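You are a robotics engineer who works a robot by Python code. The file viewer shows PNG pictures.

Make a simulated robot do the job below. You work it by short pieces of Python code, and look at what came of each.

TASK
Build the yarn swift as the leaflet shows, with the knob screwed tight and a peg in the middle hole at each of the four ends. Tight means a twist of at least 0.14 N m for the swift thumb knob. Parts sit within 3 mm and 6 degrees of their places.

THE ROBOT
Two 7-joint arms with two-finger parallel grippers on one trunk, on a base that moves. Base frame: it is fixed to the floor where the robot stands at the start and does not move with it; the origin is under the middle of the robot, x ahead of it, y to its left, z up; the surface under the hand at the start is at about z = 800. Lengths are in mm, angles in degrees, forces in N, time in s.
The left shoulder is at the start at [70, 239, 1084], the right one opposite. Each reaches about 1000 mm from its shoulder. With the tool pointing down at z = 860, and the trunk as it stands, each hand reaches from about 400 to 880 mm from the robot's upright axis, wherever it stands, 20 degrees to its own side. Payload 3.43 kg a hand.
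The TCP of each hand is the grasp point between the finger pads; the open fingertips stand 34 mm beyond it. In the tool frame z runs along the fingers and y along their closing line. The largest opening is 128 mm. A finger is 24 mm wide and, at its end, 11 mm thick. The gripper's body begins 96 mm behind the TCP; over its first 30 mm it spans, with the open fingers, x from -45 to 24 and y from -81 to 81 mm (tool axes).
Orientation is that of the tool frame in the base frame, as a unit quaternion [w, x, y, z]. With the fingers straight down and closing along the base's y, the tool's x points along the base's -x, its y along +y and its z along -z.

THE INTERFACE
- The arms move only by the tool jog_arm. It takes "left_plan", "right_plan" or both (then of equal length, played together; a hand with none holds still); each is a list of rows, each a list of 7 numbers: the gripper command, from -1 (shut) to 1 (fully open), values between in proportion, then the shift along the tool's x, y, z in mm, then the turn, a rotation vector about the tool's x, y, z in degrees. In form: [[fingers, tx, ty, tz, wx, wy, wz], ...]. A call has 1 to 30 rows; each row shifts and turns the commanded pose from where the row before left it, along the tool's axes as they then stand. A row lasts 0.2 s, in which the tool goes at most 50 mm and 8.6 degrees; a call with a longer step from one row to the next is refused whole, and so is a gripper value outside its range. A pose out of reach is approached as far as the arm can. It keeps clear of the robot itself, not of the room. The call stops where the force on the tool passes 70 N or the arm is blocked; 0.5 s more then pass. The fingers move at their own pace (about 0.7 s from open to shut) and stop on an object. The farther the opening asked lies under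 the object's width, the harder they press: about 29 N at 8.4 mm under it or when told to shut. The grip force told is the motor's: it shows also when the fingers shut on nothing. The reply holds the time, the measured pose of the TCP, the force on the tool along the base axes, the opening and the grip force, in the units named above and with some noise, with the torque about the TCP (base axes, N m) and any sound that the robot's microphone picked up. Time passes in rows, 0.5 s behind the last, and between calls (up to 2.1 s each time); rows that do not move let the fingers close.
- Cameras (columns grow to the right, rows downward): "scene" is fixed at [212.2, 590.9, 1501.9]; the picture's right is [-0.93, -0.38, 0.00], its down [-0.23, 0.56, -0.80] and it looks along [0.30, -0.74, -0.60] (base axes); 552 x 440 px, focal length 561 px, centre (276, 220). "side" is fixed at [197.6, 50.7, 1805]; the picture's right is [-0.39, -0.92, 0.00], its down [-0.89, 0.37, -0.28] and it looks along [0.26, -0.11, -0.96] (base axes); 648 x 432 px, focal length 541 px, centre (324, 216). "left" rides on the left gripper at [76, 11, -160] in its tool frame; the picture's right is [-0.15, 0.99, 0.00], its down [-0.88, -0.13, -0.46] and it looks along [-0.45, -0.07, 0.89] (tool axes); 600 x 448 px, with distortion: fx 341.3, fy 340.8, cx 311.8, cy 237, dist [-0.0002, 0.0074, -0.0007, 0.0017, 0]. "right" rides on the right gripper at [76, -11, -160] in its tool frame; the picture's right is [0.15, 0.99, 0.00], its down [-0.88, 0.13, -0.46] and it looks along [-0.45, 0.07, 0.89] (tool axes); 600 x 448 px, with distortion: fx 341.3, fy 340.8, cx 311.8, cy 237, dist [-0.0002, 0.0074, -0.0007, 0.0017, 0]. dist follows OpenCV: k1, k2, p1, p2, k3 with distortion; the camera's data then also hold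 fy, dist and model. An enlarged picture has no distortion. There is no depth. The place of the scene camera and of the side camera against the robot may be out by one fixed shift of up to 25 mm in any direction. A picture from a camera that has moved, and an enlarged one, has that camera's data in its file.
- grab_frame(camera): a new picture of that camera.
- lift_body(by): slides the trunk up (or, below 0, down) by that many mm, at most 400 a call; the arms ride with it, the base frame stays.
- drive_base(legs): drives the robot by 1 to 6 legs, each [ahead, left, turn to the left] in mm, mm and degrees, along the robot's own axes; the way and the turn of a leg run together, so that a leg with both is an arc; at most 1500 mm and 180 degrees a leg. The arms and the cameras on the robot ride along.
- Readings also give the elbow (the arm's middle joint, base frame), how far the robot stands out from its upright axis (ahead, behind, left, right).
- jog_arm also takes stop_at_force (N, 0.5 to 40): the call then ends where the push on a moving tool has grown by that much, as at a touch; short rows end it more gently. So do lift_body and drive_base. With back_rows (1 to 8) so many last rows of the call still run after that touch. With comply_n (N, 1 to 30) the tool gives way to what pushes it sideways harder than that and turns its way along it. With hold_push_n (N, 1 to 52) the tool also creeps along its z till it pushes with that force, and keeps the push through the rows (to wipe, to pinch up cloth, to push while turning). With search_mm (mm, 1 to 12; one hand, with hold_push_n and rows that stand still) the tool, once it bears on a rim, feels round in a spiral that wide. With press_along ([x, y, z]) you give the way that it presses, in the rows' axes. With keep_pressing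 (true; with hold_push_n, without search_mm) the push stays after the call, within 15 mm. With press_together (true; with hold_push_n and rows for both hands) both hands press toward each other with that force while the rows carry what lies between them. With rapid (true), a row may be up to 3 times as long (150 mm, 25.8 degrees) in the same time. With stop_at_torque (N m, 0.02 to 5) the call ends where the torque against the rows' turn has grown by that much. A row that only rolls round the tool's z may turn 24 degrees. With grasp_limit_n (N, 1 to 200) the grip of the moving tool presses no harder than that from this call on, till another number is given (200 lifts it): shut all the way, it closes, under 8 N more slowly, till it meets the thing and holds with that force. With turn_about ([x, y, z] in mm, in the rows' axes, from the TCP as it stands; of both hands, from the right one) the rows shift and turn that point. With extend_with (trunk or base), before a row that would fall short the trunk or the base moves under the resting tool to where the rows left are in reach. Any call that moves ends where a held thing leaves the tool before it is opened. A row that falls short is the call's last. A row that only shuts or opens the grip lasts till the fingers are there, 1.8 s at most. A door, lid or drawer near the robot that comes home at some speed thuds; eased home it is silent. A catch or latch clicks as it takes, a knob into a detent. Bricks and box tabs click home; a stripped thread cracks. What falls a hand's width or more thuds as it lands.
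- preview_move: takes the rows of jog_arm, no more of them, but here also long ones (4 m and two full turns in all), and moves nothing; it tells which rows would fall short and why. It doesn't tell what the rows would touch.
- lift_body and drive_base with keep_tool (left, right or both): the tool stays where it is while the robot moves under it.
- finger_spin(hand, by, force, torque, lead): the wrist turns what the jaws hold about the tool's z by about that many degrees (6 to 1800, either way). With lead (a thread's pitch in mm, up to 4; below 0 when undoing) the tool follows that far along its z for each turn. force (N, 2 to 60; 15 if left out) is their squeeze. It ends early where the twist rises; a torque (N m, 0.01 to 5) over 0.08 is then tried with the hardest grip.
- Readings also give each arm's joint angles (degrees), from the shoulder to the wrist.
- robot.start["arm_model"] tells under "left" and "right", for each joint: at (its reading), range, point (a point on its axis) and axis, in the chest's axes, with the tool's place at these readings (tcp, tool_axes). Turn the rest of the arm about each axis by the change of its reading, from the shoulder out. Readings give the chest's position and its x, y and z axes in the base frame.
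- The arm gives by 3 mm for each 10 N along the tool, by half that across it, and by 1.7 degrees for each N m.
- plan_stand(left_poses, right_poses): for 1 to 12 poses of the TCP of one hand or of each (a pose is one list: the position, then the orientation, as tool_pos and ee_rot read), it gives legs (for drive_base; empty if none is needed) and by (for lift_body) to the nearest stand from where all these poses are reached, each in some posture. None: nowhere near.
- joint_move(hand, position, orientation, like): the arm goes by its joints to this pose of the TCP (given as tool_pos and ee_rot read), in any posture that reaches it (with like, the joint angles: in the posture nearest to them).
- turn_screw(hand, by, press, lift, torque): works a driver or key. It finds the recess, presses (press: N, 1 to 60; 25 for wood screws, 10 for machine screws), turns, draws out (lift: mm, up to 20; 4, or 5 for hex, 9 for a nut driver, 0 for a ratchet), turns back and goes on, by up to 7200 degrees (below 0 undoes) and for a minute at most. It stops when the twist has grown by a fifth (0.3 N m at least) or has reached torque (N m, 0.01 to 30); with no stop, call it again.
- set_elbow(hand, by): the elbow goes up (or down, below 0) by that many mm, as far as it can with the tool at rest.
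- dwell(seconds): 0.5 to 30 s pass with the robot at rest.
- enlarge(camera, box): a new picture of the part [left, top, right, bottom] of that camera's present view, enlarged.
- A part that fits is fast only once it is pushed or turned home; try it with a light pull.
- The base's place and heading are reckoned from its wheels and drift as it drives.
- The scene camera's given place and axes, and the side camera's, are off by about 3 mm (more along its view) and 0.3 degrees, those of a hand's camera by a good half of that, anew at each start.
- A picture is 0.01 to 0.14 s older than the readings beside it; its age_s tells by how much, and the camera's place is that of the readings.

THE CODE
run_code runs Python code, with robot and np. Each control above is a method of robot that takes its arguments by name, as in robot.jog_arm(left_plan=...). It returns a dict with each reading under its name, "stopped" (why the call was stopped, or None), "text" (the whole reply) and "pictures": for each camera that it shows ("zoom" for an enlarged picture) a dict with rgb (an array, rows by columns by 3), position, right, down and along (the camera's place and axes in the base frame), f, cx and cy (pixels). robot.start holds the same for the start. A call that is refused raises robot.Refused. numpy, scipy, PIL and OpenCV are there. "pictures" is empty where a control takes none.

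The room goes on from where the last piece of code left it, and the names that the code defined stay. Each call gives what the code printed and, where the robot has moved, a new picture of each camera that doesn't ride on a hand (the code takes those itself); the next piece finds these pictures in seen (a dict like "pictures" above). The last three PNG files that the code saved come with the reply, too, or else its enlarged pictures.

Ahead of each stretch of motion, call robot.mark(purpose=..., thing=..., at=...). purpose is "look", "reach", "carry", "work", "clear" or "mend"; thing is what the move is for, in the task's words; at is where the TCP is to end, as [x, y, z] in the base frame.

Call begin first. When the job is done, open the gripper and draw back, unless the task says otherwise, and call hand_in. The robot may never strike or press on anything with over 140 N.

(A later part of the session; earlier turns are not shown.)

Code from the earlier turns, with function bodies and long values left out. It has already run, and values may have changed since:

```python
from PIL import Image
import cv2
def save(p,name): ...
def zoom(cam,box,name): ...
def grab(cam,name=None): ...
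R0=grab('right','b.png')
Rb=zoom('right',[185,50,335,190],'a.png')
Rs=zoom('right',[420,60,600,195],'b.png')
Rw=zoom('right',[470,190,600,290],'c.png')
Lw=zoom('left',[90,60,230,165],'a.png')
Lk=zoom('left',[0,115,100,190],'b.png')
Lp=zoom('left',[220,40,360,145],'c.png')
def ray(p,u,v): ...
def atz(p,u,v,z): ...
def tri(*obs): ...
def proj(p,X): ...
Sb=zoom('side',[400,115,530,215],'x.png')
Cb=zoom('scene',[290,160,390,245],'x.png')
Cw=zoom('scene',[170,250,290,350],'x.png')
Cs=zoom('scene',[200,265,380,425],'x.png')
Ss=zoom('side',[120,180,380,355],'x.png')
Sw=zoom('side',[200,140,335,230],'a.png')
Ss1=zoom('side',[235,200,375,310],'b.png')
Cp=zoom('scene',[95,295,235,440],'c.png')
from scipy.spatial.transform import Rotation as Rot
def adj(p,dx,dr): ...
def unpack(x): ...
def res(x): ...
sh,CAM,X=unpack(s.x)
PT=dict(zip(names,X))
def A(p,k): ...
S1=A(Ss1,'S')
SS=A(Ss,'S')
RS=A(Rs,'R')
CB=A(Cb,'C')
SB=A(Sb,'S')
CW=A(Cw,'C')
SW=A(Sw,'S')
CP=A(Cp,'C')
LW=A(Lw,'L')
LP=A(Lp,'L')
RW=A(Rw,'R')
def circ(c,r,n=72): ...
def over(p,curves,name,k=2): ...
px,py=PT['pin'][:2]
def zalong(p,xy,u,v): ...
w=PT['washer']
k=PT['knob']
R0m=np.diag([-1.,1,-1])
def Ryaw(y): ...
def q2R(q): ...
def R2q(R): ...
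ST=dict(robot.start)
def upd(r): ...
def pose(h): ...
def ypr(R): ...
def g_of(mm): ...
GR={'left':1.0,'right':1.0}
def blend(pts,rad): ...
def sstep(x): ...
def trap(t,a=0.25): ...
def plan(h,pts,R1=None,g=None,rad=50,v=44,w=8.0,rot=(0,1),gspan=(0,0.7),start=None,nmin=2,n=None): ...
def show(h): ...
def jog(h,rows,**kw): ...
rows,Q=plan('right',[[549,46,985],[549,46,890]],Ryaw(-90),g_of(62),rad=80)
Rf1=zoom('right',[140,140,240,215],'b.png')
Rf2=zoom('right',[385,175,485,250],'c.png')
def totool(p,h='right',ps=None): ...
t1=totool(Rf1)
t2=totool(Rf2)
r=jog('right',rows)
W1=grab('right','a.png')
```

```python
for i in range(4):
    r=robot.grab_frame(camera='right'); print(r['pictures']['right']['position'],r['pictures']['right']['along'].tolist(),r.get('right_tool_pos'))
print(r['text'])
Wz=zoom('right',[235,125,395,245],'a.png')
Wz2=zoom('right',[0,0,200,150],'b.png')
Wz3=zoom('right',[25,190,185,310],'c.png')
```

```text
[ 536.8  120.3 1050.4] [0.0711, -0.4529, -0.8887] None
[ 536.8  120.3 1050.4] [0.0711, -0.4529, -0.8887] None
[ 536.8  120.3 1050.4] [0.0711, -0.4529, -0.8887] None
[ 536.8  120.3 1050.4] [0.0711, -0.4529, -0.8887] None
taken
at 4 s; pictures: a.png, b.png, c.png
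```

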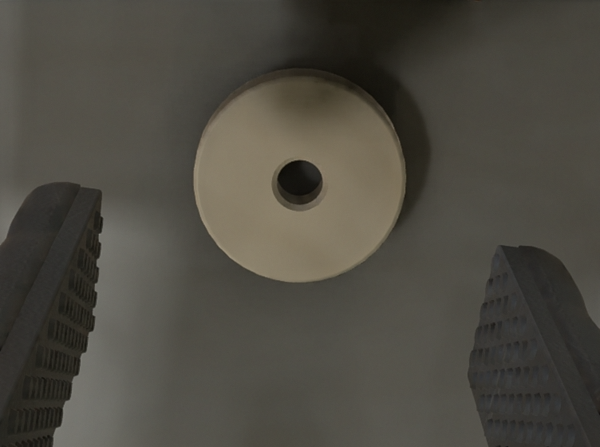

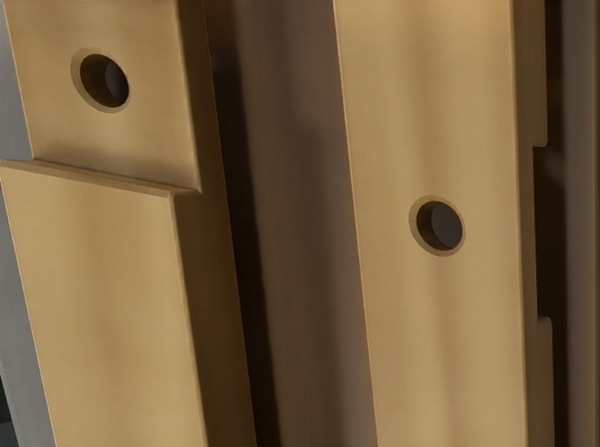

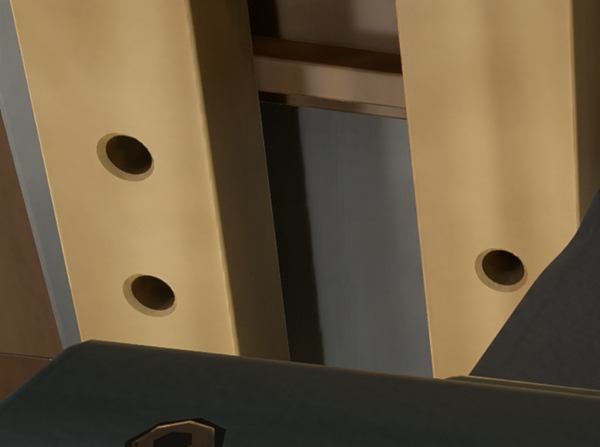

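```python
# fixed mount: pose of the tool implied by the camera's data
MR=np.array([t1['right'],t1['down'],t1['along']]).T
tw=totool(Wz); print(tw['right'].tolist(),tw['along'].tolist())
al=np.array([-76,11,0.]);
MRm=(MR+np.array([tw['right'],tw['down'],tw['along']]).T)/2
U,_,Vt=np.linalg.svd(MRm); MRm=U@Vt
MP=np.array([76,-11,-160.])
def campose(p):
    Rc=np.array([p['right'],p['down'],p['along']]).T; R=Rc@MRm.T
    U,_,Vt=np.linalg.svd(R); R=U@Vt
    return np.array(p['position'])-R@MP,R
def T(p):
    q=dict(p); q['position']=MP; q['right'],q['down'],q['along']=MRm.T; return q
print(campose(R0)[0],ypr(campose(R0)[1]),campose(Wz)[0],ypr(campose(Wz)[1]))
print('tips128',atz(T(Rf1),387,166,34),atz(T(Rf1),387,396,34),atz(T(Rf2),222,138,34),atz(T(Rf2),160,348,34))
print('tips62',atz(T(Wz),102,190,34),atz(T(Wz),498,245,34))
print('washer',tri((Wz,298.5,184),(Rw,174.5,158.5)),atz(Wz,298.5,184,808),atz(Wz,193,180,805)-atz(Wz,406,175,805))
print('B0',tri((Wz2,437,226),(Rs,537.5,356.5)),'B1',tri((Wz3,501,270),(Rs,244.5,312.5)))
print('A1',tri((Wz3,125.5,157),(Rs,353.5,137.5)),'A2',tri((Wz3,149.5,295),(Rs,275,121.5)))
print('A0',atz(Wz2,100.5,80,823), 'B0-B1',np.linalg.norm(atz(Wz2,437,226,831.4)-atz(Wz3,501,270,831.4)))
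print('hole',np.linalg.norm(atz(Wz,272,183,808)-atz(Wz,326,185,808)),np.linalg.norm(atz(Wz,277,181,807)-atz(Wz,322,183,807)))
print('slat hole',np.linalg.norm(atz(Wz2,432,195,831)-atz(Wz2,442,257,831)),np.linalg.norm(atz(Wz2,436,201,830)-atz(Wz2,444,250,830)))
```

```text
[0.1466, 0.9892087718315495, -0.0017016849054716414] [-0.4529, 0.06858571771531459, 0.888897575272582]
[ 443.04 -278.21 1131.43] [-0.04  0.13  0.01] [548.58  44.26 890.48] [-89.96  -0.26  -0.02]
tips128 [ 12.71 -64.49  34.  ] [-11.62 -64.41  34.  ] [12.98 65.33 34.  ] [-11.05  65.73  34.  ]
tips62 [ 12.68 -31.34  34.  ] [12.87 32.37 34.  ]
washer (array([550.33,  46.95, 804.04]), [0.54, 0.54]) [550.62  47.94 808.  ] [-41.65  -7.14   0.  ]
B0 (array([442.31,  98.17, 827.5 ]), [0.03, 0.03]) B1 (array([442.67, -31.06, 828.61]), [0.32, 0.32])
A1 (array([372.31, -15.35, 828.75]), [0.03, 0.03]) A2 (array([371.28, -47.48, 828.96]), [0.0, 0.0])
A0 [378.94 114.09 823.  ] B0-B1 127.8470176344651
hole 10.615533711887808 8.879435110513985
slat hole 10.952318815437168 8.690045396000123
at 4 s; pictures: none, as the robot has not moved
```

```python
FC=np.array([0.7,0.5,0])
wt=atz(T(Wz),298.5,184,890.5-807.7); print(wt)
def line(h,d,n,g=None,rv=(0,0,0),lat_first=False):
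    t=np.arange(n+1)/n; u=np.diff(trap(t,0.3)) if n>2 else np.ones(n)/n
    ul=np.diff(sstep(t/0.7)) if lat_first else u
    g0=GR[h]; g1=g0 if g is None else g
    return [[float(g1),float(d[0]*ul[i]),float(d[1]*ul[i]),float(d[2]*u[i])]+[float(x*ul[i]) for x in rv] for i in range(n)]
d=wt-FC; d[2]=55.0
jog('right',line('right',d,4,lat_first=True))
Wg0=zoom('right',[235,150,395,270],'a.png'); print(campose(Wg0)[0])
```

```text
[ 3.6   1.68 82.8 ]
right t 5.8 pos [548.3  47.6 837.1] ypr [-90.    -0.16  -0.  ] F [0.2, 0.4, 0.3] T [0.01, -0.01, 0.02] open 61.7 grip 0.1 stopped None
[549.33  47.03 836.03]
at 6 s; pictures: scene, side, a.png
```

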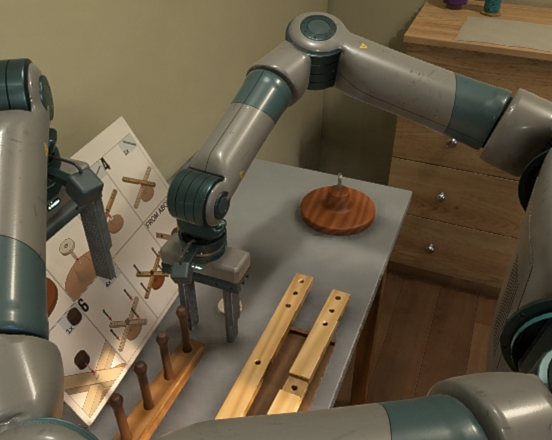

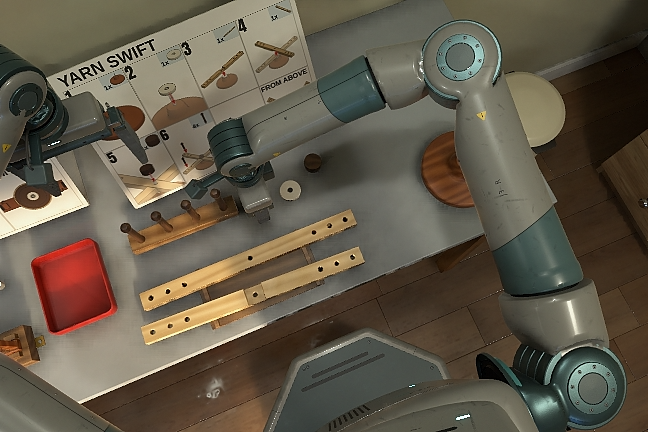

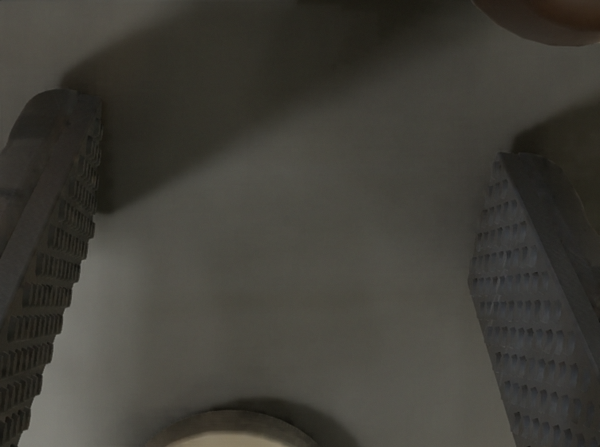

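```python
print(ST['text'])
G=grab('right','a.png')
Sw2=zoom('side',[230,140,350,220],'b.png')
Cw2=zoom('scene',[170,250,290,350],'c.png')
```

```text
t: 5.8
left_tool_pos: [610.9, 256.1, 1059.9]
left_ee_rot: [-0.001, 0.0, 1.0, 0.0]
left_force: [0.5, 0.4, 0.3]
left_ft_torque: [0.01, 0.0, 0.01]
left_opening: 128.2
left_grasp_force: 0.0
left_joint angles: [99.3, 39.7, -70.0, 92.9, -80.8, 115.3, -123.5]
left_elbow: [415.0, 491.3, 1150.1]
right_tool_pos: [548.3, 47.6, 837.1]
right_ee_rot: [0.001, 0.707, 0.707, 0.001]
right_force: [0.2, 0.4, 0.3]
right_ft_torque: [0.01, -0.01, 0.02]
right_opening: 61.7
right_grasp_force: 0.1
right_joint angles: [104.7, 8.1, -110.1, 98.5, -78.0, 70.7, -4.3]
right_elbow: [486.5, -266.5, 1182.3]
right joints allow a turn about the tool's z of: [200.0, -160.0]
trunk travel left (down, up): [-564.0, 376.0]
robot x, y, heading: [2.0, -1.2, -0.1]
stands out: [668.0, 299.0, 575.0, 334.0]
chest position: [6.9, 1.9, 1084.0]
chest axes: [[1.0, 0.0, -0.0045], [0.0, 1.0, -0.0011], [0.0045, 0.0011, 1.0]]
at 6 s; pictures: a.png, b.png, c.png
```

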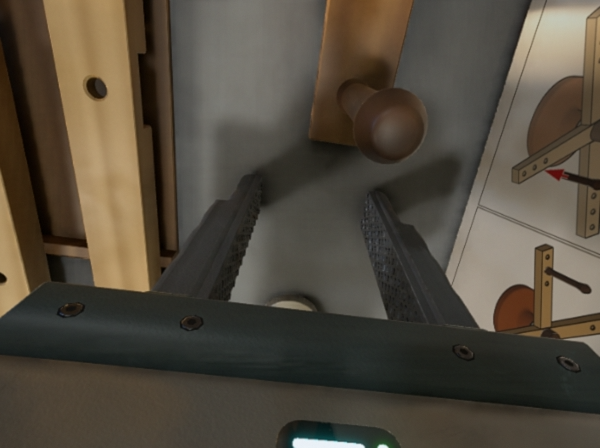

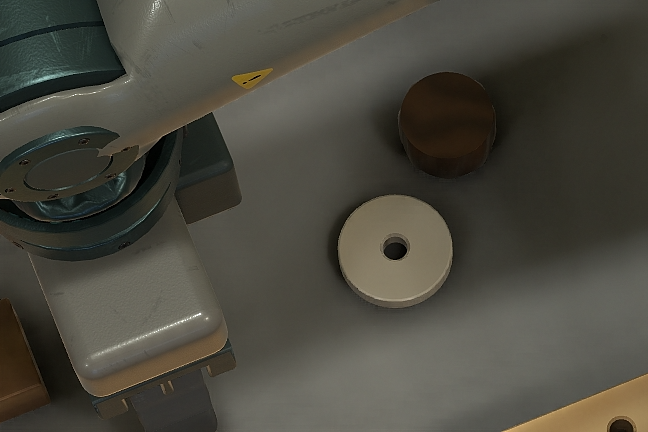

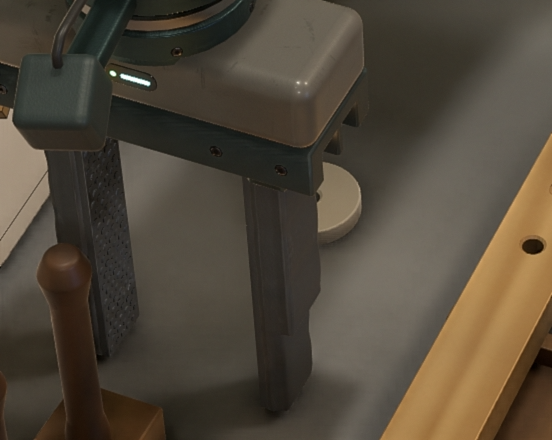

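```python
SW2=A(Sw2,'S')
w2=atz(SW2,396,246.5,808.1); print(w2, w2-atz(SW,274,293,808.1))
print('knob',atz(SW2,447,118,820.4))
print('B3',atz(SW2,621,431,831.7))
Wg1=zoom('right',[40,40,160,130],'a.png')
print(atz(Wg0,232,410,800.5))
```

```text
[544.6  -49.49 808.1 ] [ -5.31 -95.7   -0.  ]
knob [579.44 -84.27 820.4 ]
B3 [442.27 -94.21 831.7 ]
[545.75   4.74 800.5 ]
at 6 s; pictures: a.png
```

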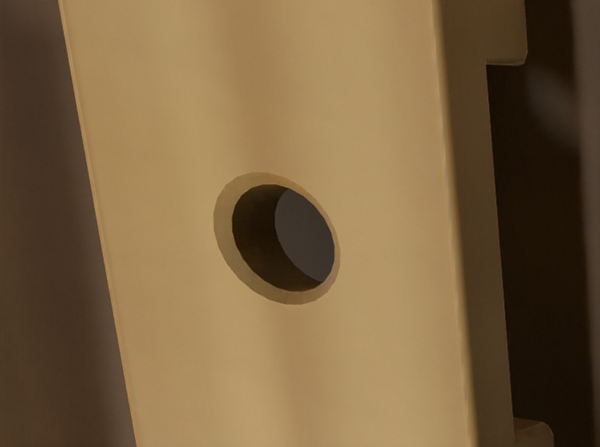

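```python
print(atz(G,293,296,800.5))
Sw3=zoom('side',[230,140,350,220],'a.png')
S_=grab('side','b.png')
Sb2=zoom('scene',[290,160,390,245],'c.png')
```

```text
[547.07 -24.68 800.5 ]
at 6 s; pictures: a.png, b.png, c.png
```

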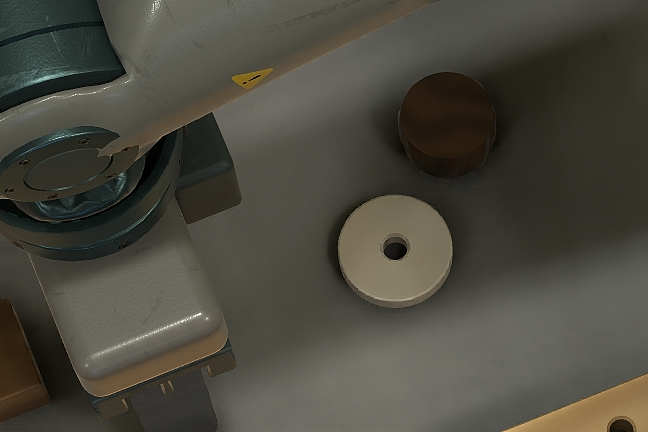

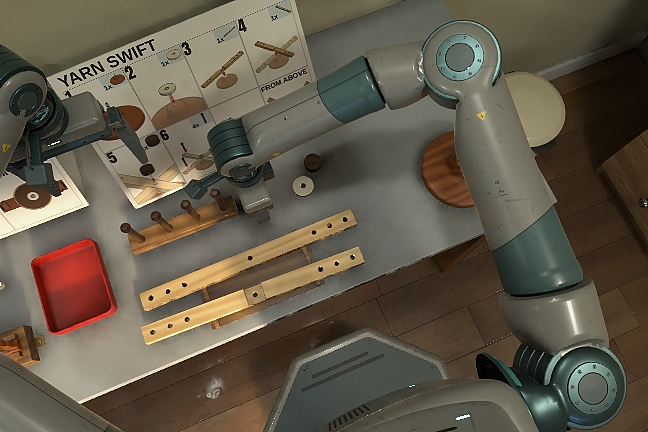

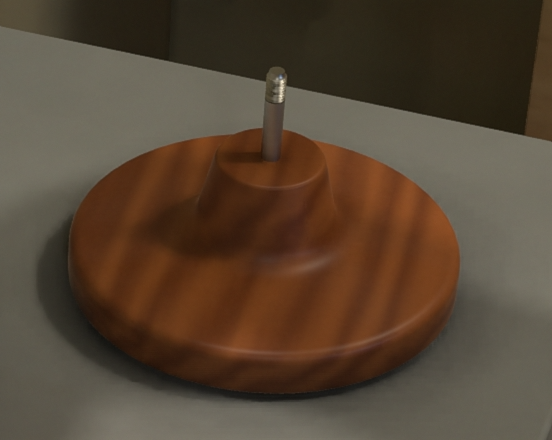

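```python
def best(h='right',p=None):
    if p is None: p=grab(h)
    P1,R1=campose(p); P2,R2=pose(h)
    return (P1+P2)/2, Rot.from_matrix([R1,R2]).mean().as_matrix()
P=np.array([549.3,47.1,836.0])
tgt=P+[-5.3,-95.7,-0.3]
robot.mark(purpose='mend',thing='washer',at=tgt.tolist())
rows,Q=plan('right',[P+[0,-8,18],tgt+[0,8,18],tgt],Ryaw(-78),rad=20,v=30,start=(P,Ryaw(-90)))
print(Q)
jog('right',rows)
Wg0=zoom('right',[235,150,395,270],'a.png'); print(campose(Wg0)[0])
```

```text
[[549.3   47.1  836.  ]
 [549.1   40.06 845.23]
 [547.58  13.32 853.72]
 [545.64 -15.9  853.79]
 [544.14 -42.2  845.44]
 [544.   -48.6  835.7 ]]
right t 7.4 pos [543.5 -49.7 837. ] ypr [-77.98   0.23  -0.11] F [0.5, 0.0, 0.8] T [-0.01, 0.0, 0.03] open 61.7 grip 0.1 stopped None
[543.97 -48.44 835.4 ]
at 7 s; pictures: scene, side, a.png
```

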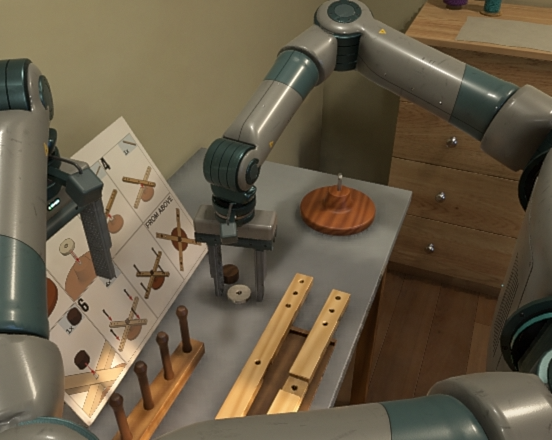

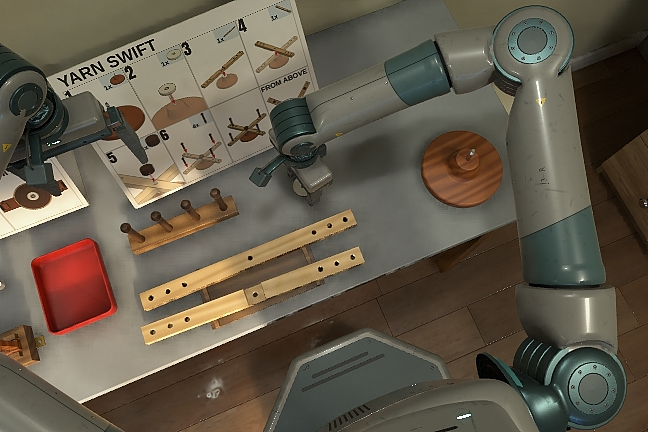

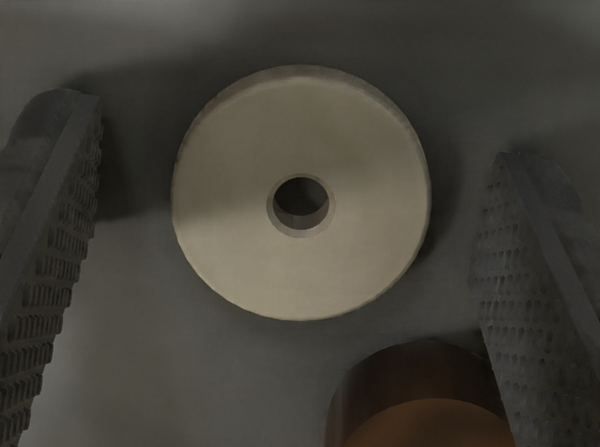

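```python
print(atz(T(Wg0),301,205,28))
robot.mark(purpose='reach',thing='washer',at=tgt.tolist())
jog('right',[[-1,0,0,0,0,0,0]],grasp_limit_n=20)
Wg1=zoom('right',[235,150,395,270],'a.png')
```

```text
[ 1.59  2.   28.  ]
right t 8.4 pos [543.5 -49.6 836.6] ypr [-77.98   0.07  -0.09] F [-0.5, 0.3, -0.7] T [0.02, 0.02, 0.01] open 40.8 grip 18.8 stopped None
at 8 s; pictures: scene, side, a.png
```

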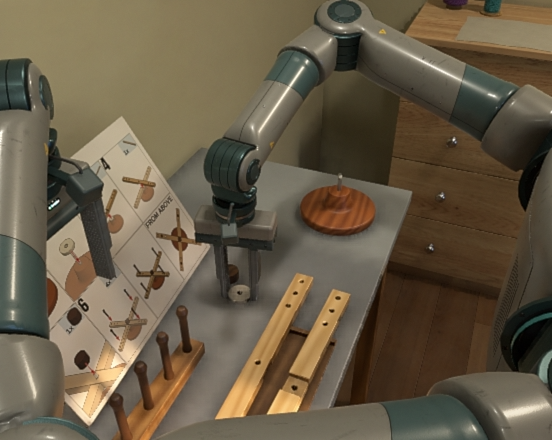

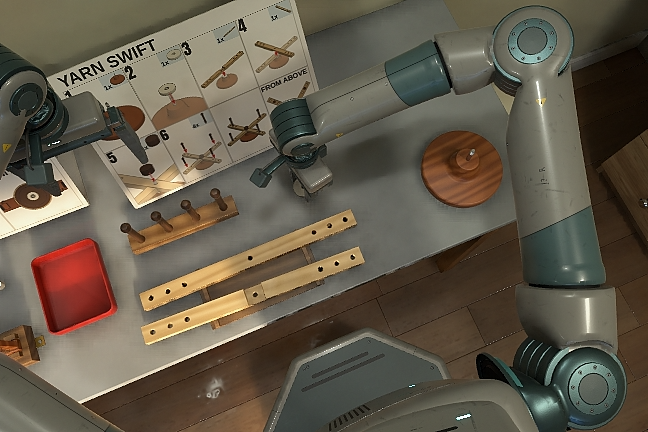

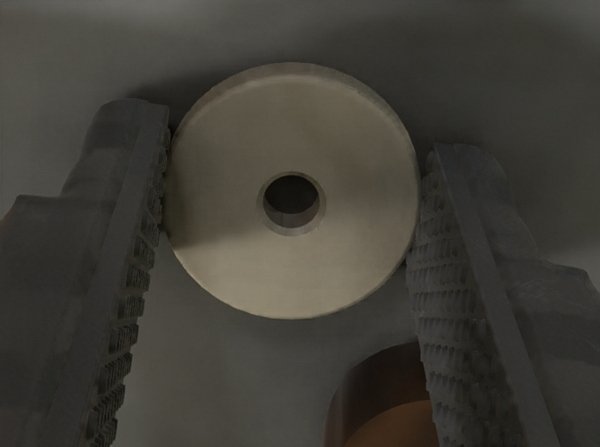

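```python
P,R=best()
pin=np.array([455.1,-351.4,902.2])
robot.mark(purpose='carry',thing='washer',at=[455,-352,899])
Rw_=Ryaw(-78)
stop=pin+Rw_[:,0]*54+[0,0,72]
rows,Q=plan('right',[P+[0,0,90],stop+[20,90,6],stop],Rw_,rad=[65,50],start=(P,Rw_))
print(Q); print(robot.preview_move(right_plan=rows)['text'])
jog('right',rows)
Wp=zoom('right',[225,160,405,320],'a.png')
```

```text
[[ 543.82  -49.45  835.81]
 [ 543.82  -49.45  843.46]
 [ 543.72  -49.63  866.42]
 [ 538.76  -59.5   902.15]
 [ 525.45  -86.    931.53]
 [ 508.44 -119.87  949.63]
 [ 490.4  -155.78  962.15]
 [ 473.18 -192.62  972.87]
 [ 459.47 -232.09  977.43]
 [ 450.5  -268.76  976.19]
 [ 445.53 -291.12  974.7 ]
 [ 443.87 -298.58  974.2 ]]
every row is in reach
right t 11.8 pos [ 443.9 -297.4  974.1] ypr [-77.98   0.23  -0.11] F [0.1, 0.5, 0.5] T [0.01, -0.01, 0.0] open 40.6 grip 18.3 stopped None
at 12 s; pictures: scene, side, a.png
```

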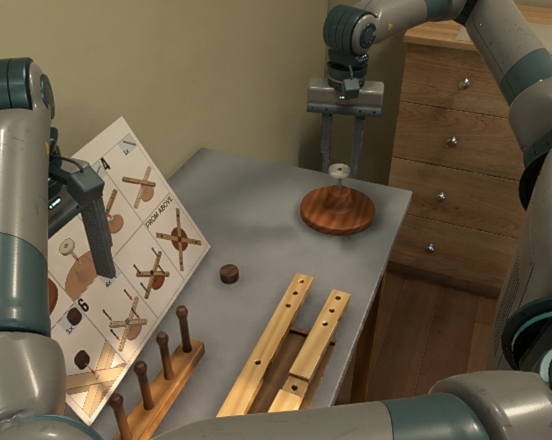

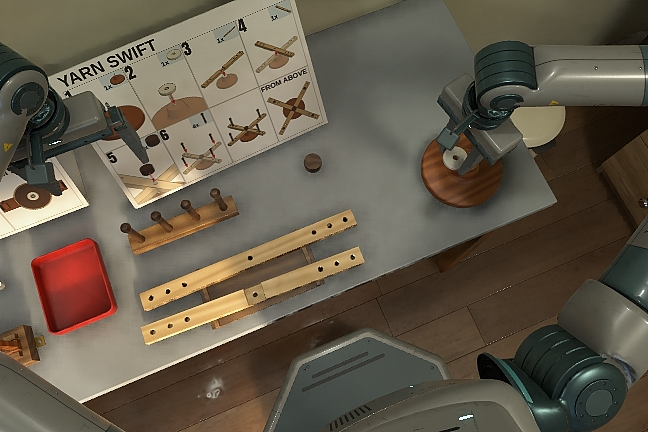

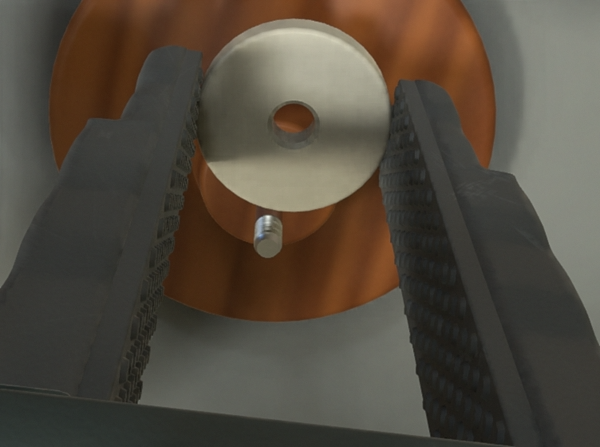

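```python
Sx=zoom('side',[420,125,510,185],'a.png')
Cx=zoom('scene',[305,150,375,206],'b.png')
Wp2=zoom('right',[270,190,350,262],'c.png')
print(campose(Wp)[0],ypr(campose(Wp)[1]))
```

```text
[ 443.75 -298.12  973.82] [-77.95   0.1    0.11]
at 12 s; pictures: a.png, b.png, c.png
```

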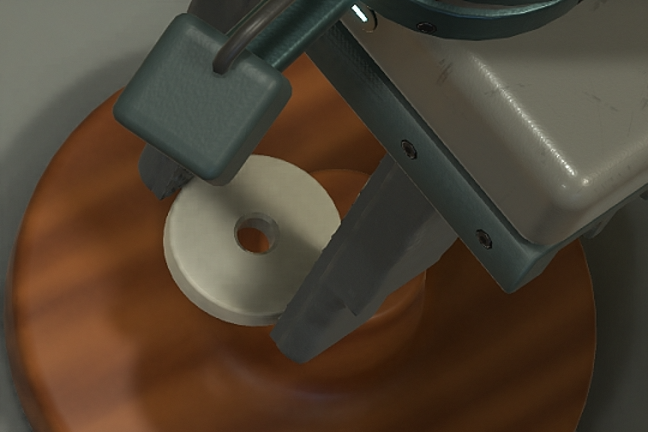

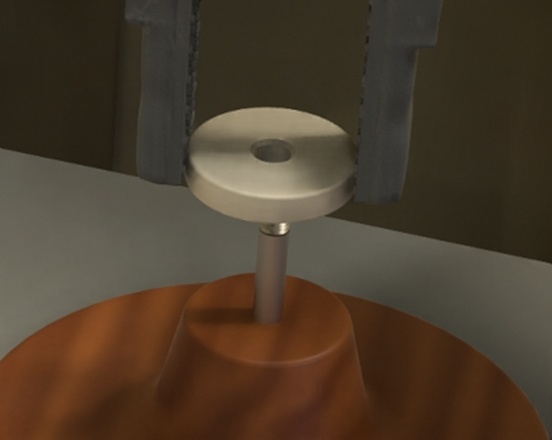

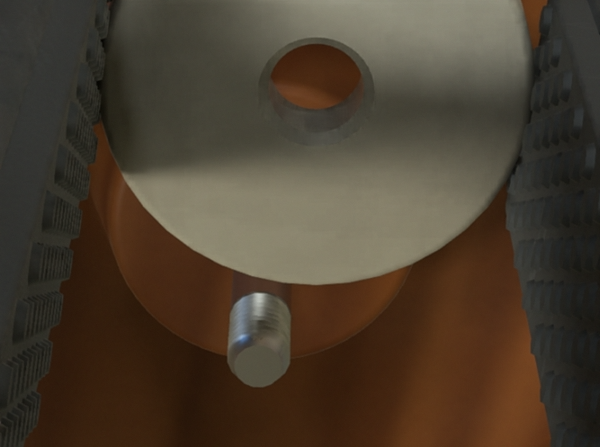

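```python
wf,e=tri((A(Sx,'S'),256,233),(A(Cx,'C'),272,151)); print('fixed: washer',wf,e,'to pin',pin-wf)
P,R=best(p=Wp)
print('washer in tool by fixed',R.T@(wf-P))
ht=atz(T(Wp2),317,92,28); pt=atz(T(Wp2),259,366.5,28+wf[2]-pin[2])
print(ht,pt,'hand: to pin',R@(pt-ht))
print('pin world by hand',P+R@(pt-FC), atz(Wp2,259,366.5,902.2), atz(Rb,251,286.5,902.2))
over(T(Wp),[circ(ht,21),circ(ht,5.3,24),circ(ht+[0,0,8],21),circ(pt+[0,0,82],80),circ(pt+[0,0,40],22)],'a.png')
```

```text
fixed: washer [ 443.13 -298.93  945.63] [0.08, 0.08] to pin [ 11.97 -52.47 -43.43]
washer in tool by fixed [-1.01 -0.84 28.33]
[ 1.53  0.54 28.  ] [-53.23   1.44  71.43] hand: to pin [ 12.18 -53.37 -43.46]
pin world by hand [ 455.79 -350.31  902.5 ] [ 456.17 -349.77  902.2 ] [ 454.56 -352.17  902.2 ]
at 12 s; pictures: a.png
```

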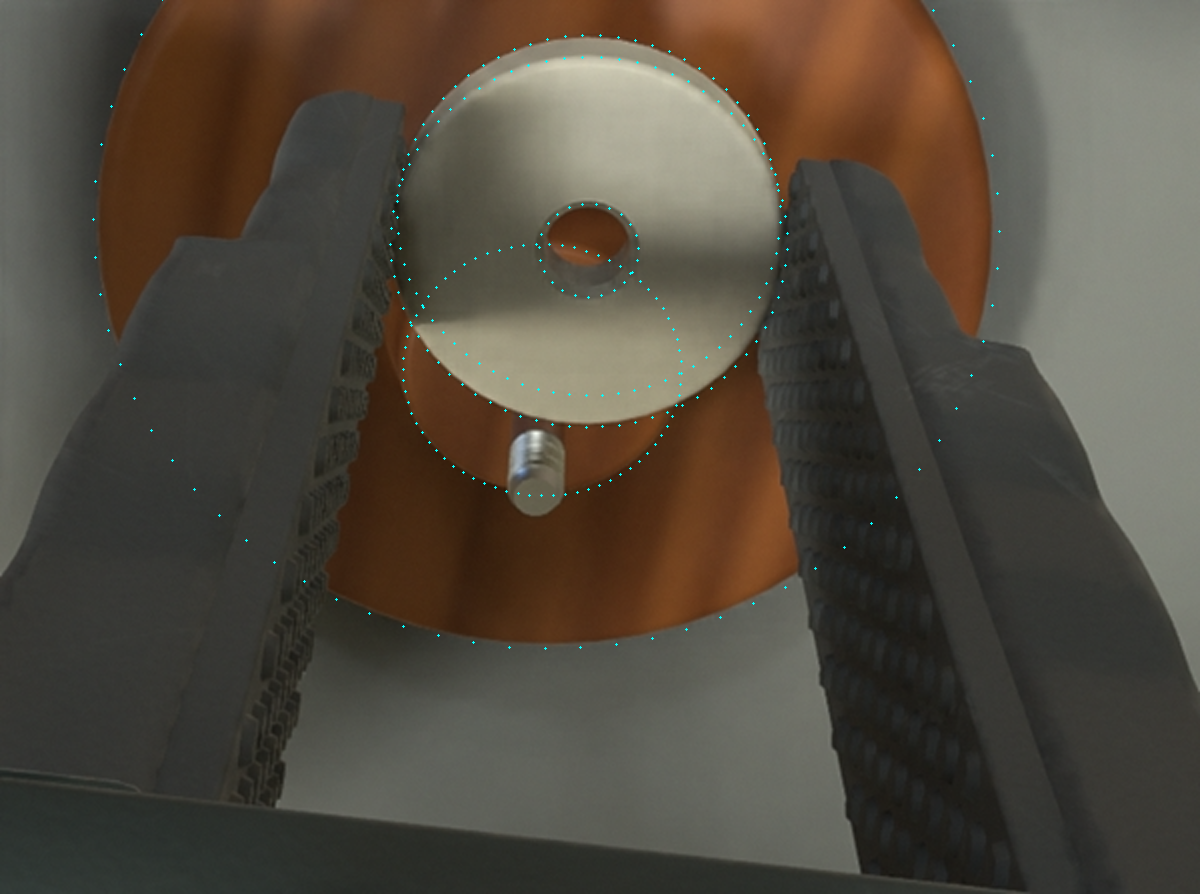

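```python
tg=P+[12.1,-52.9,-32.5]
rows,Q=plan('right',[tg+[0,0,16],tg],rad=16,v=24,start=(P,Rw_))
jog('right',rows)
Wp3=zoom('right',[270,172,350,238],'a.png')
Cx=zoom('scene',[305,150,375,206],'b.png')
Sx=zoom('side',[420,125,510,185],'c.png')
print(campose(Wp3)[0])
```

```text
right t 13.2 pos [ 455.6 -351.6  942.5] ypr [-77.98   0.23  -0.11] F [0.3, -0.4, 0.4] T [-0.04, -0.01, -0.03] open 40.6 grip 17.9 stopped None
[ 455.99 -351.6   940.67]
at 13 s; pictures: scene, side, a.png, b.png, c.png
```

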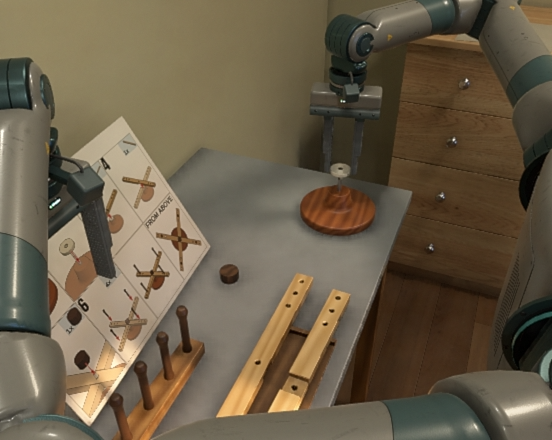

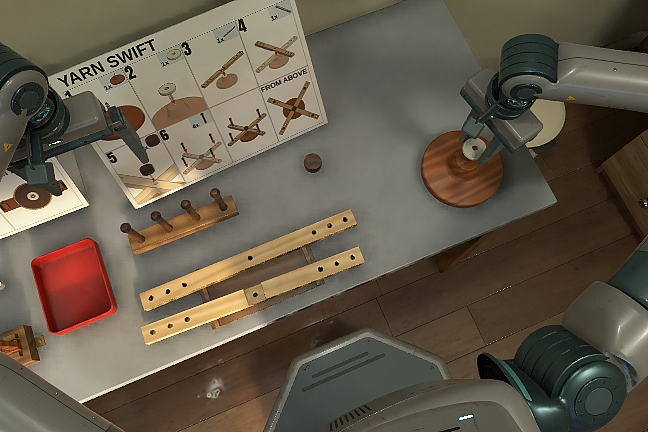

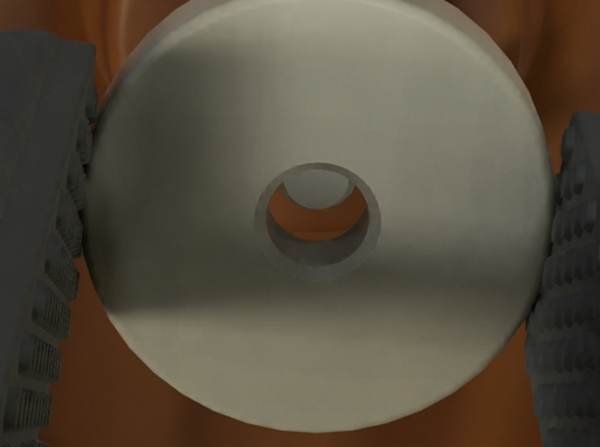

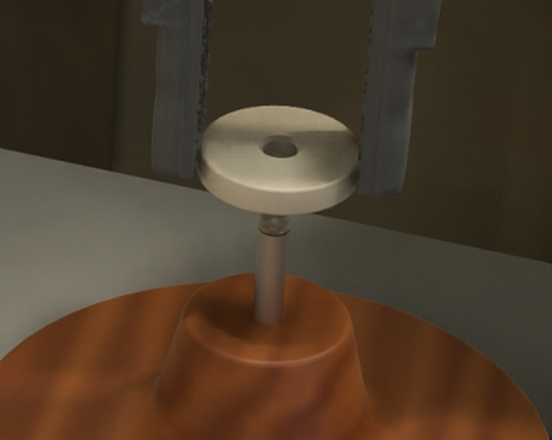

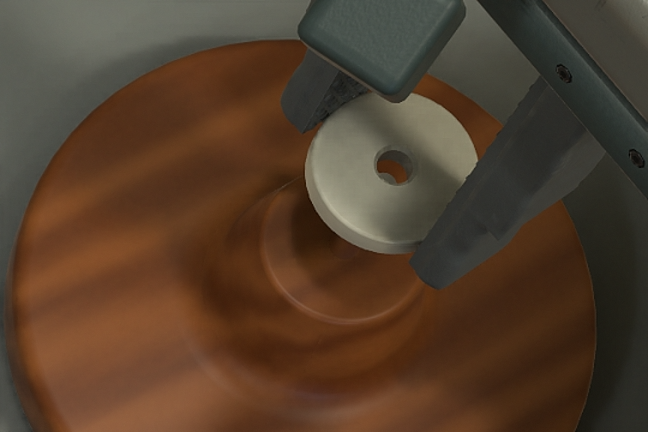

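```python
wf,e=tri((A(Sx,'S'),393.5,164),(A(Cx,'C'),280,146)); print('fixed',wf,e,pin-wf)
ht=atz(T(Wp3),317.5,221,28); pt=atz(T(Wp3),317,177,28+wf[2]-pin[2]); print(ht,pt,pt-ht)
d=pt-ht
if np.linalg.norm(d[:2])<1.2:
    rows=[[-1,float(d[0])*0.7,float(d[1])*0.7,2,0,0,0]]+[[-1,0,0,3,0,0,0]]*2+[[-1,0,0,5,0,0,0]]*6+[[-1,0,0,2,0,0,0]]*4
    r=jog('right',rows,stop_at_force=4); 
    zoom('scene',[305,150,375,206],'b.png'); zoom('right',[235,150,395,270],'a.png')
```

```text
fixed [ 455.3  -351.8   914.13] [0.31, 0.31] [ -0.2    0.4  -11.93]
[ 1.61  0.43 28.  ] [ 1.18  0.47 39.93] [-0.43  0.04 11.93]
right t 15.2 pos [ 455.3 -351.1  924.8] ypr [-77.98   0.16  -0.02] F [0.0, 0.1, 0.7] T [-0.01, 0.01, -0.06] open 40.6 grip 18.3 stopped stopped in row 7 (right hand): the force on the tool changed by as much as was asked; the commanded pose now lies on the row's line, as far along as the tool got
at 15 s; pictures: scene, side, b.png, a.png
```

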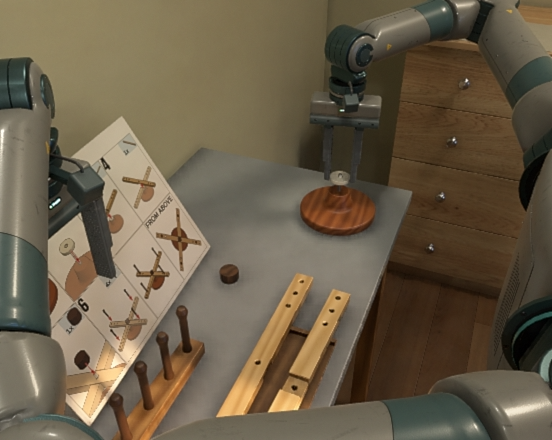

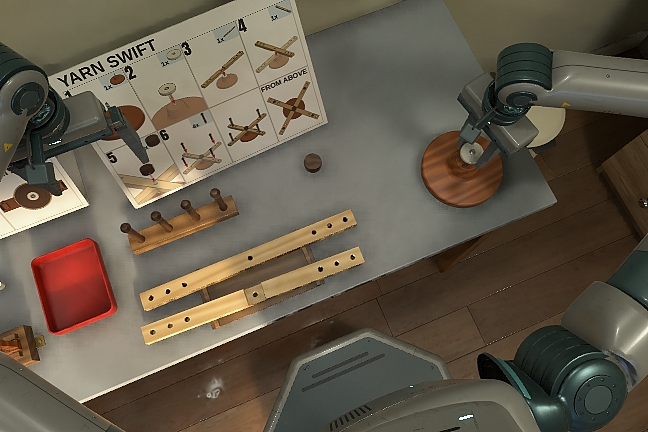

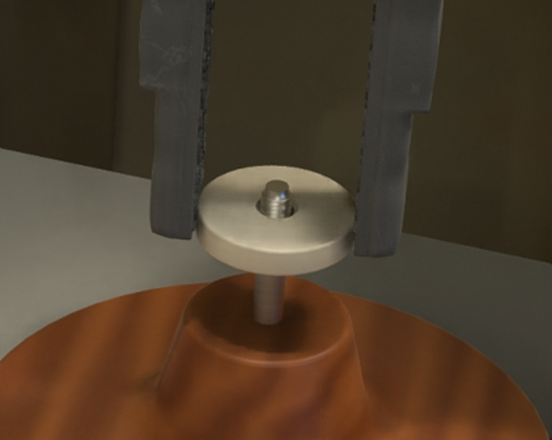

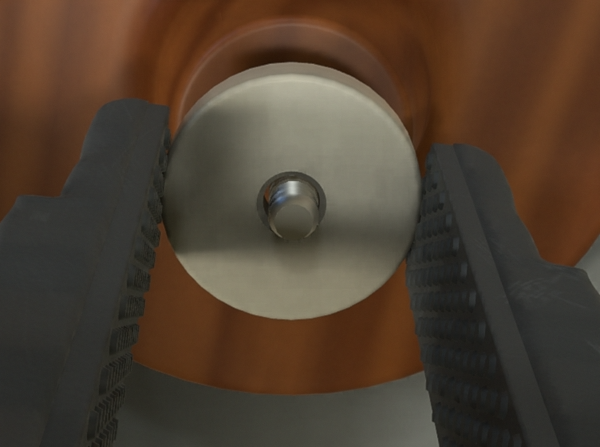

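```python
rows=[[-1,0,0,2,0,0,0]]*2+[[-1,0,0,4,0,0,0]]*5+[[-1,0,0,1.5,0,0,0]]*4
r=jog('right',rows,stop_at_force=7)
zoom('scene',[305,150,375,206],'b.png'); Wd=zoom('right',[235,150,395,270],'a.png')
```

```text
right t 18.1 pos [ 456.4 -351.1  898.9] ypr [-77.98   0.23  -0.11] F [0.7, 0.1, -0.4] T [0.01, -0.01, 0.02] open 40.6 grip 18.8 stopped stopped in row 11 (right hand): the force on the tool changed by as much as was asked; the commanded pose now lies on the row's line, as far along as the tool got
at 18 s; pictures: scene, side, b.png, a.png
```

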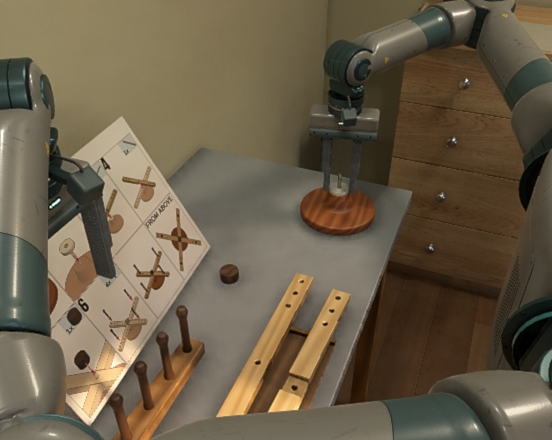

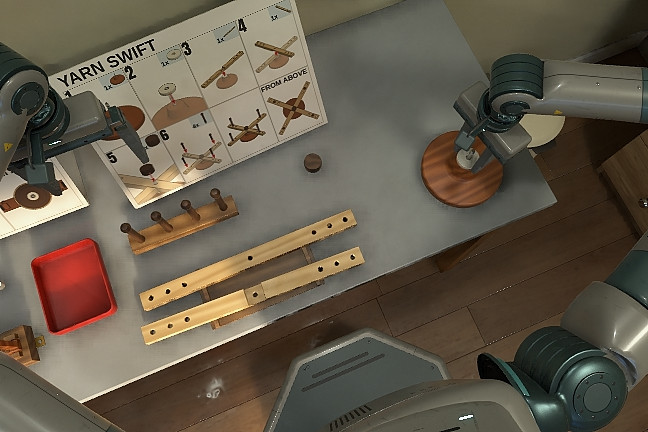

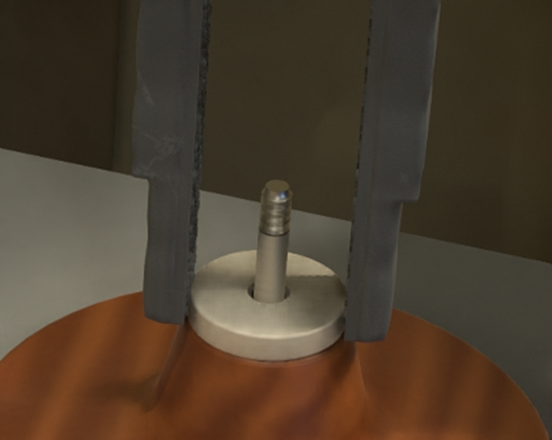

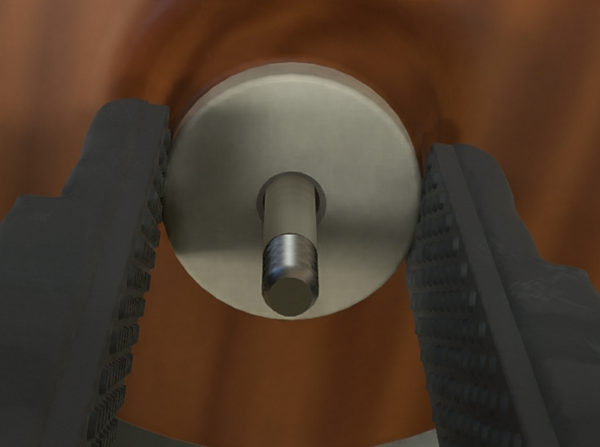

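```python
PINTCP=best(p=Wd)[0]; print(PINTCP)
P=PINTCP.copy()
A0=np.array([376.9,113.2,823.0]); RA=Ryaw(-91.9)
tA=np.array([376.9,113.4,850.5])
GR['right']=g_of(54)
rows,Q=plan('right',[P+[0,0,70],tA+[0,0,110],tA+[0,0,36]],RA,rad=[50,45],start=(P,Rw_),rot=(0.15,0.9))
print(robot.preview_move(right_plan=rows)['text'],len(rows))
robot.mark(purpose='clear',thing='washer',at=(P+[0,0,50]).tolist())
jog('right',[[g_of(54),0,0,0,0,0,0]])
robot.mark(purpose='reach',thing='lower slat (notch up)',at=tA.tolist())
jog('right',rows)
Az=zoom('right',[225,120,405,255],'a.png'); Af=grab('right','b.png'); print(campose(Az)[0],ypr(campose(Az)[1]),ST['right_joint angles'])
```

```text
[ 456.07 -350.9   898.73]
every row is in reach 18
right t 18.4 pos [ 456.3 -350.8  898.8] ypr [-77.98   0.23  -0.11] F [-0.9, 0.1, 0.2] T [-0.01, 0.01, 0.05] open 54.5 grip 0.1 stopped None
right t 23.2 pos [376.6 113.7 885.7] ypr [-91.78  -0.24  -0.41] F [0.7, 0.2, 0.0] T [-0.01, 0.01, 0.0] open 54.5 grip 0.0 stopped None
[376.06 112.06 884.83] [-91.94  -0.23  -0.15] [115.9, -3.2, -105.8, 116.5, -72.9, 64.6, 24.1]
at 23 s; pictures: scene, side, a.png, b.png
```

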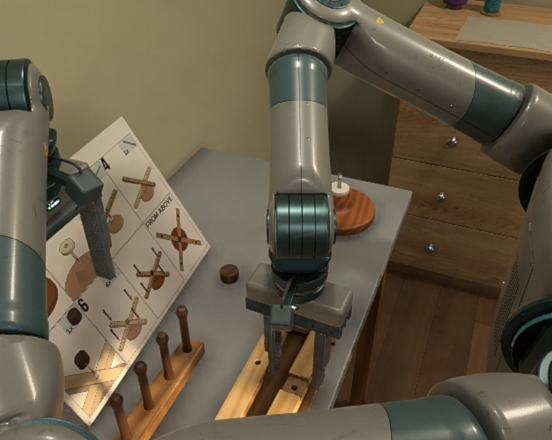

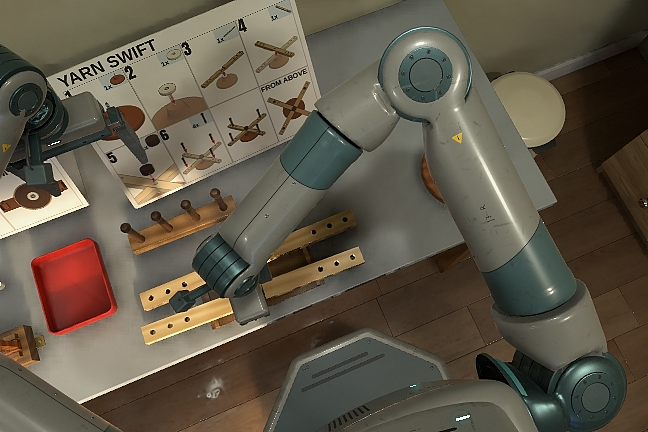

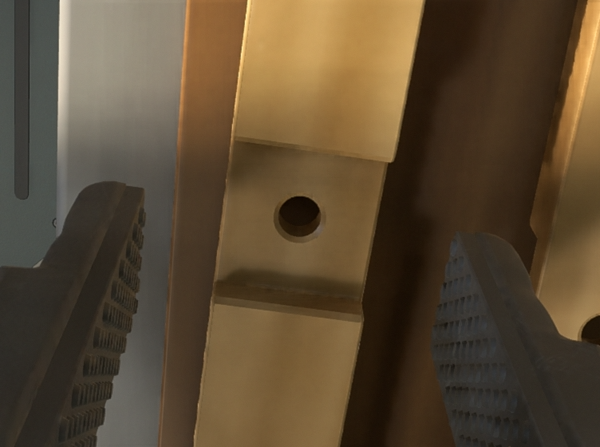

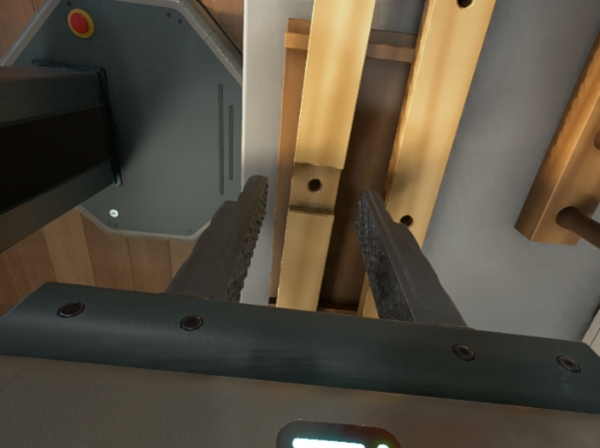

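```python
P,R=best(p=Az); print(P)
zt=P[2]-831.3
h=atz(T(Az),300,218.5,zt+8); print(h)
TA=T(Az)
print([atz(TA,u,v,zt) for u,v in[(248,0),(233,138),(214,305),(196,445)]])
print([atz(TA,u,v,zt) for u,v in[(425,0),(393,161),(362,321),(339,445)]])
```

```text
[376.33 112.88 885.27]
[ 1.82  2.05 61.97]
[array([ 44.03, -13.95,  53.97]), array([ 18.55, -13.53,  53.97]), array([-16.45, -13.13,  53.97]), array([-50.08, -13.19,  53.97])]
[array([48.72, 17.8 , 53.97]), array([18.6 , 17.64, 53.97]), array([-15.55,  17.61,  53.97]), array([-45.51,  17.82,  53.97])]
at 23 s; pictures: none, as the robot has not moved
```

```python
jog('right',line('right',[1.1,1.6,35.0],3,lat_first=True))
Ag0=zoom('right',[235,150,395,270],'a.png')
# check that the hole is where it should be before shutting
u,v=proj(T(Ag0),[0.7,0.45,28.5]); patch=Ag0['rgb'][int(v)-12:int(v)+4,int(u)-10:int(u)+10].mean(); ring=Ag0['rgb'][int(v)-10:int(v)+10,int(u)+42:int(u)+60].mean()
print(u,v,patch,ring)
if patch<0.65*ring:
    jog('right',[[-1,0,0,0,0,0,0]],grasp_limit_n=200)
    Ag1=zoom('right',[235,150,395,270],'b.png')
zoom('scene',[255,350,355,425],'c.png')
```

```text
right t 24.4 pos [379.8 115.3 851.9] ypr [-91.78  -0.24  -0.41] F [0.0, 0.1, -0.5] T [0.01, 0.03, 0.01] open 54.5 grip 0.0 stopped None
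290.554284799206 207.62821367659052 16.401041666666668 79.60925925925926
right t 25.0 pos [379.6 115.  851.5] ypr [-91.78  -0.08  -0.24] F [-0.2, 0.0, 0.6] T [0.09, 0.01, 0.04] open 31.6 grip 28.8 stopped None
at 25 s; pictures: scene, side, a.png, b.png, c.png
```

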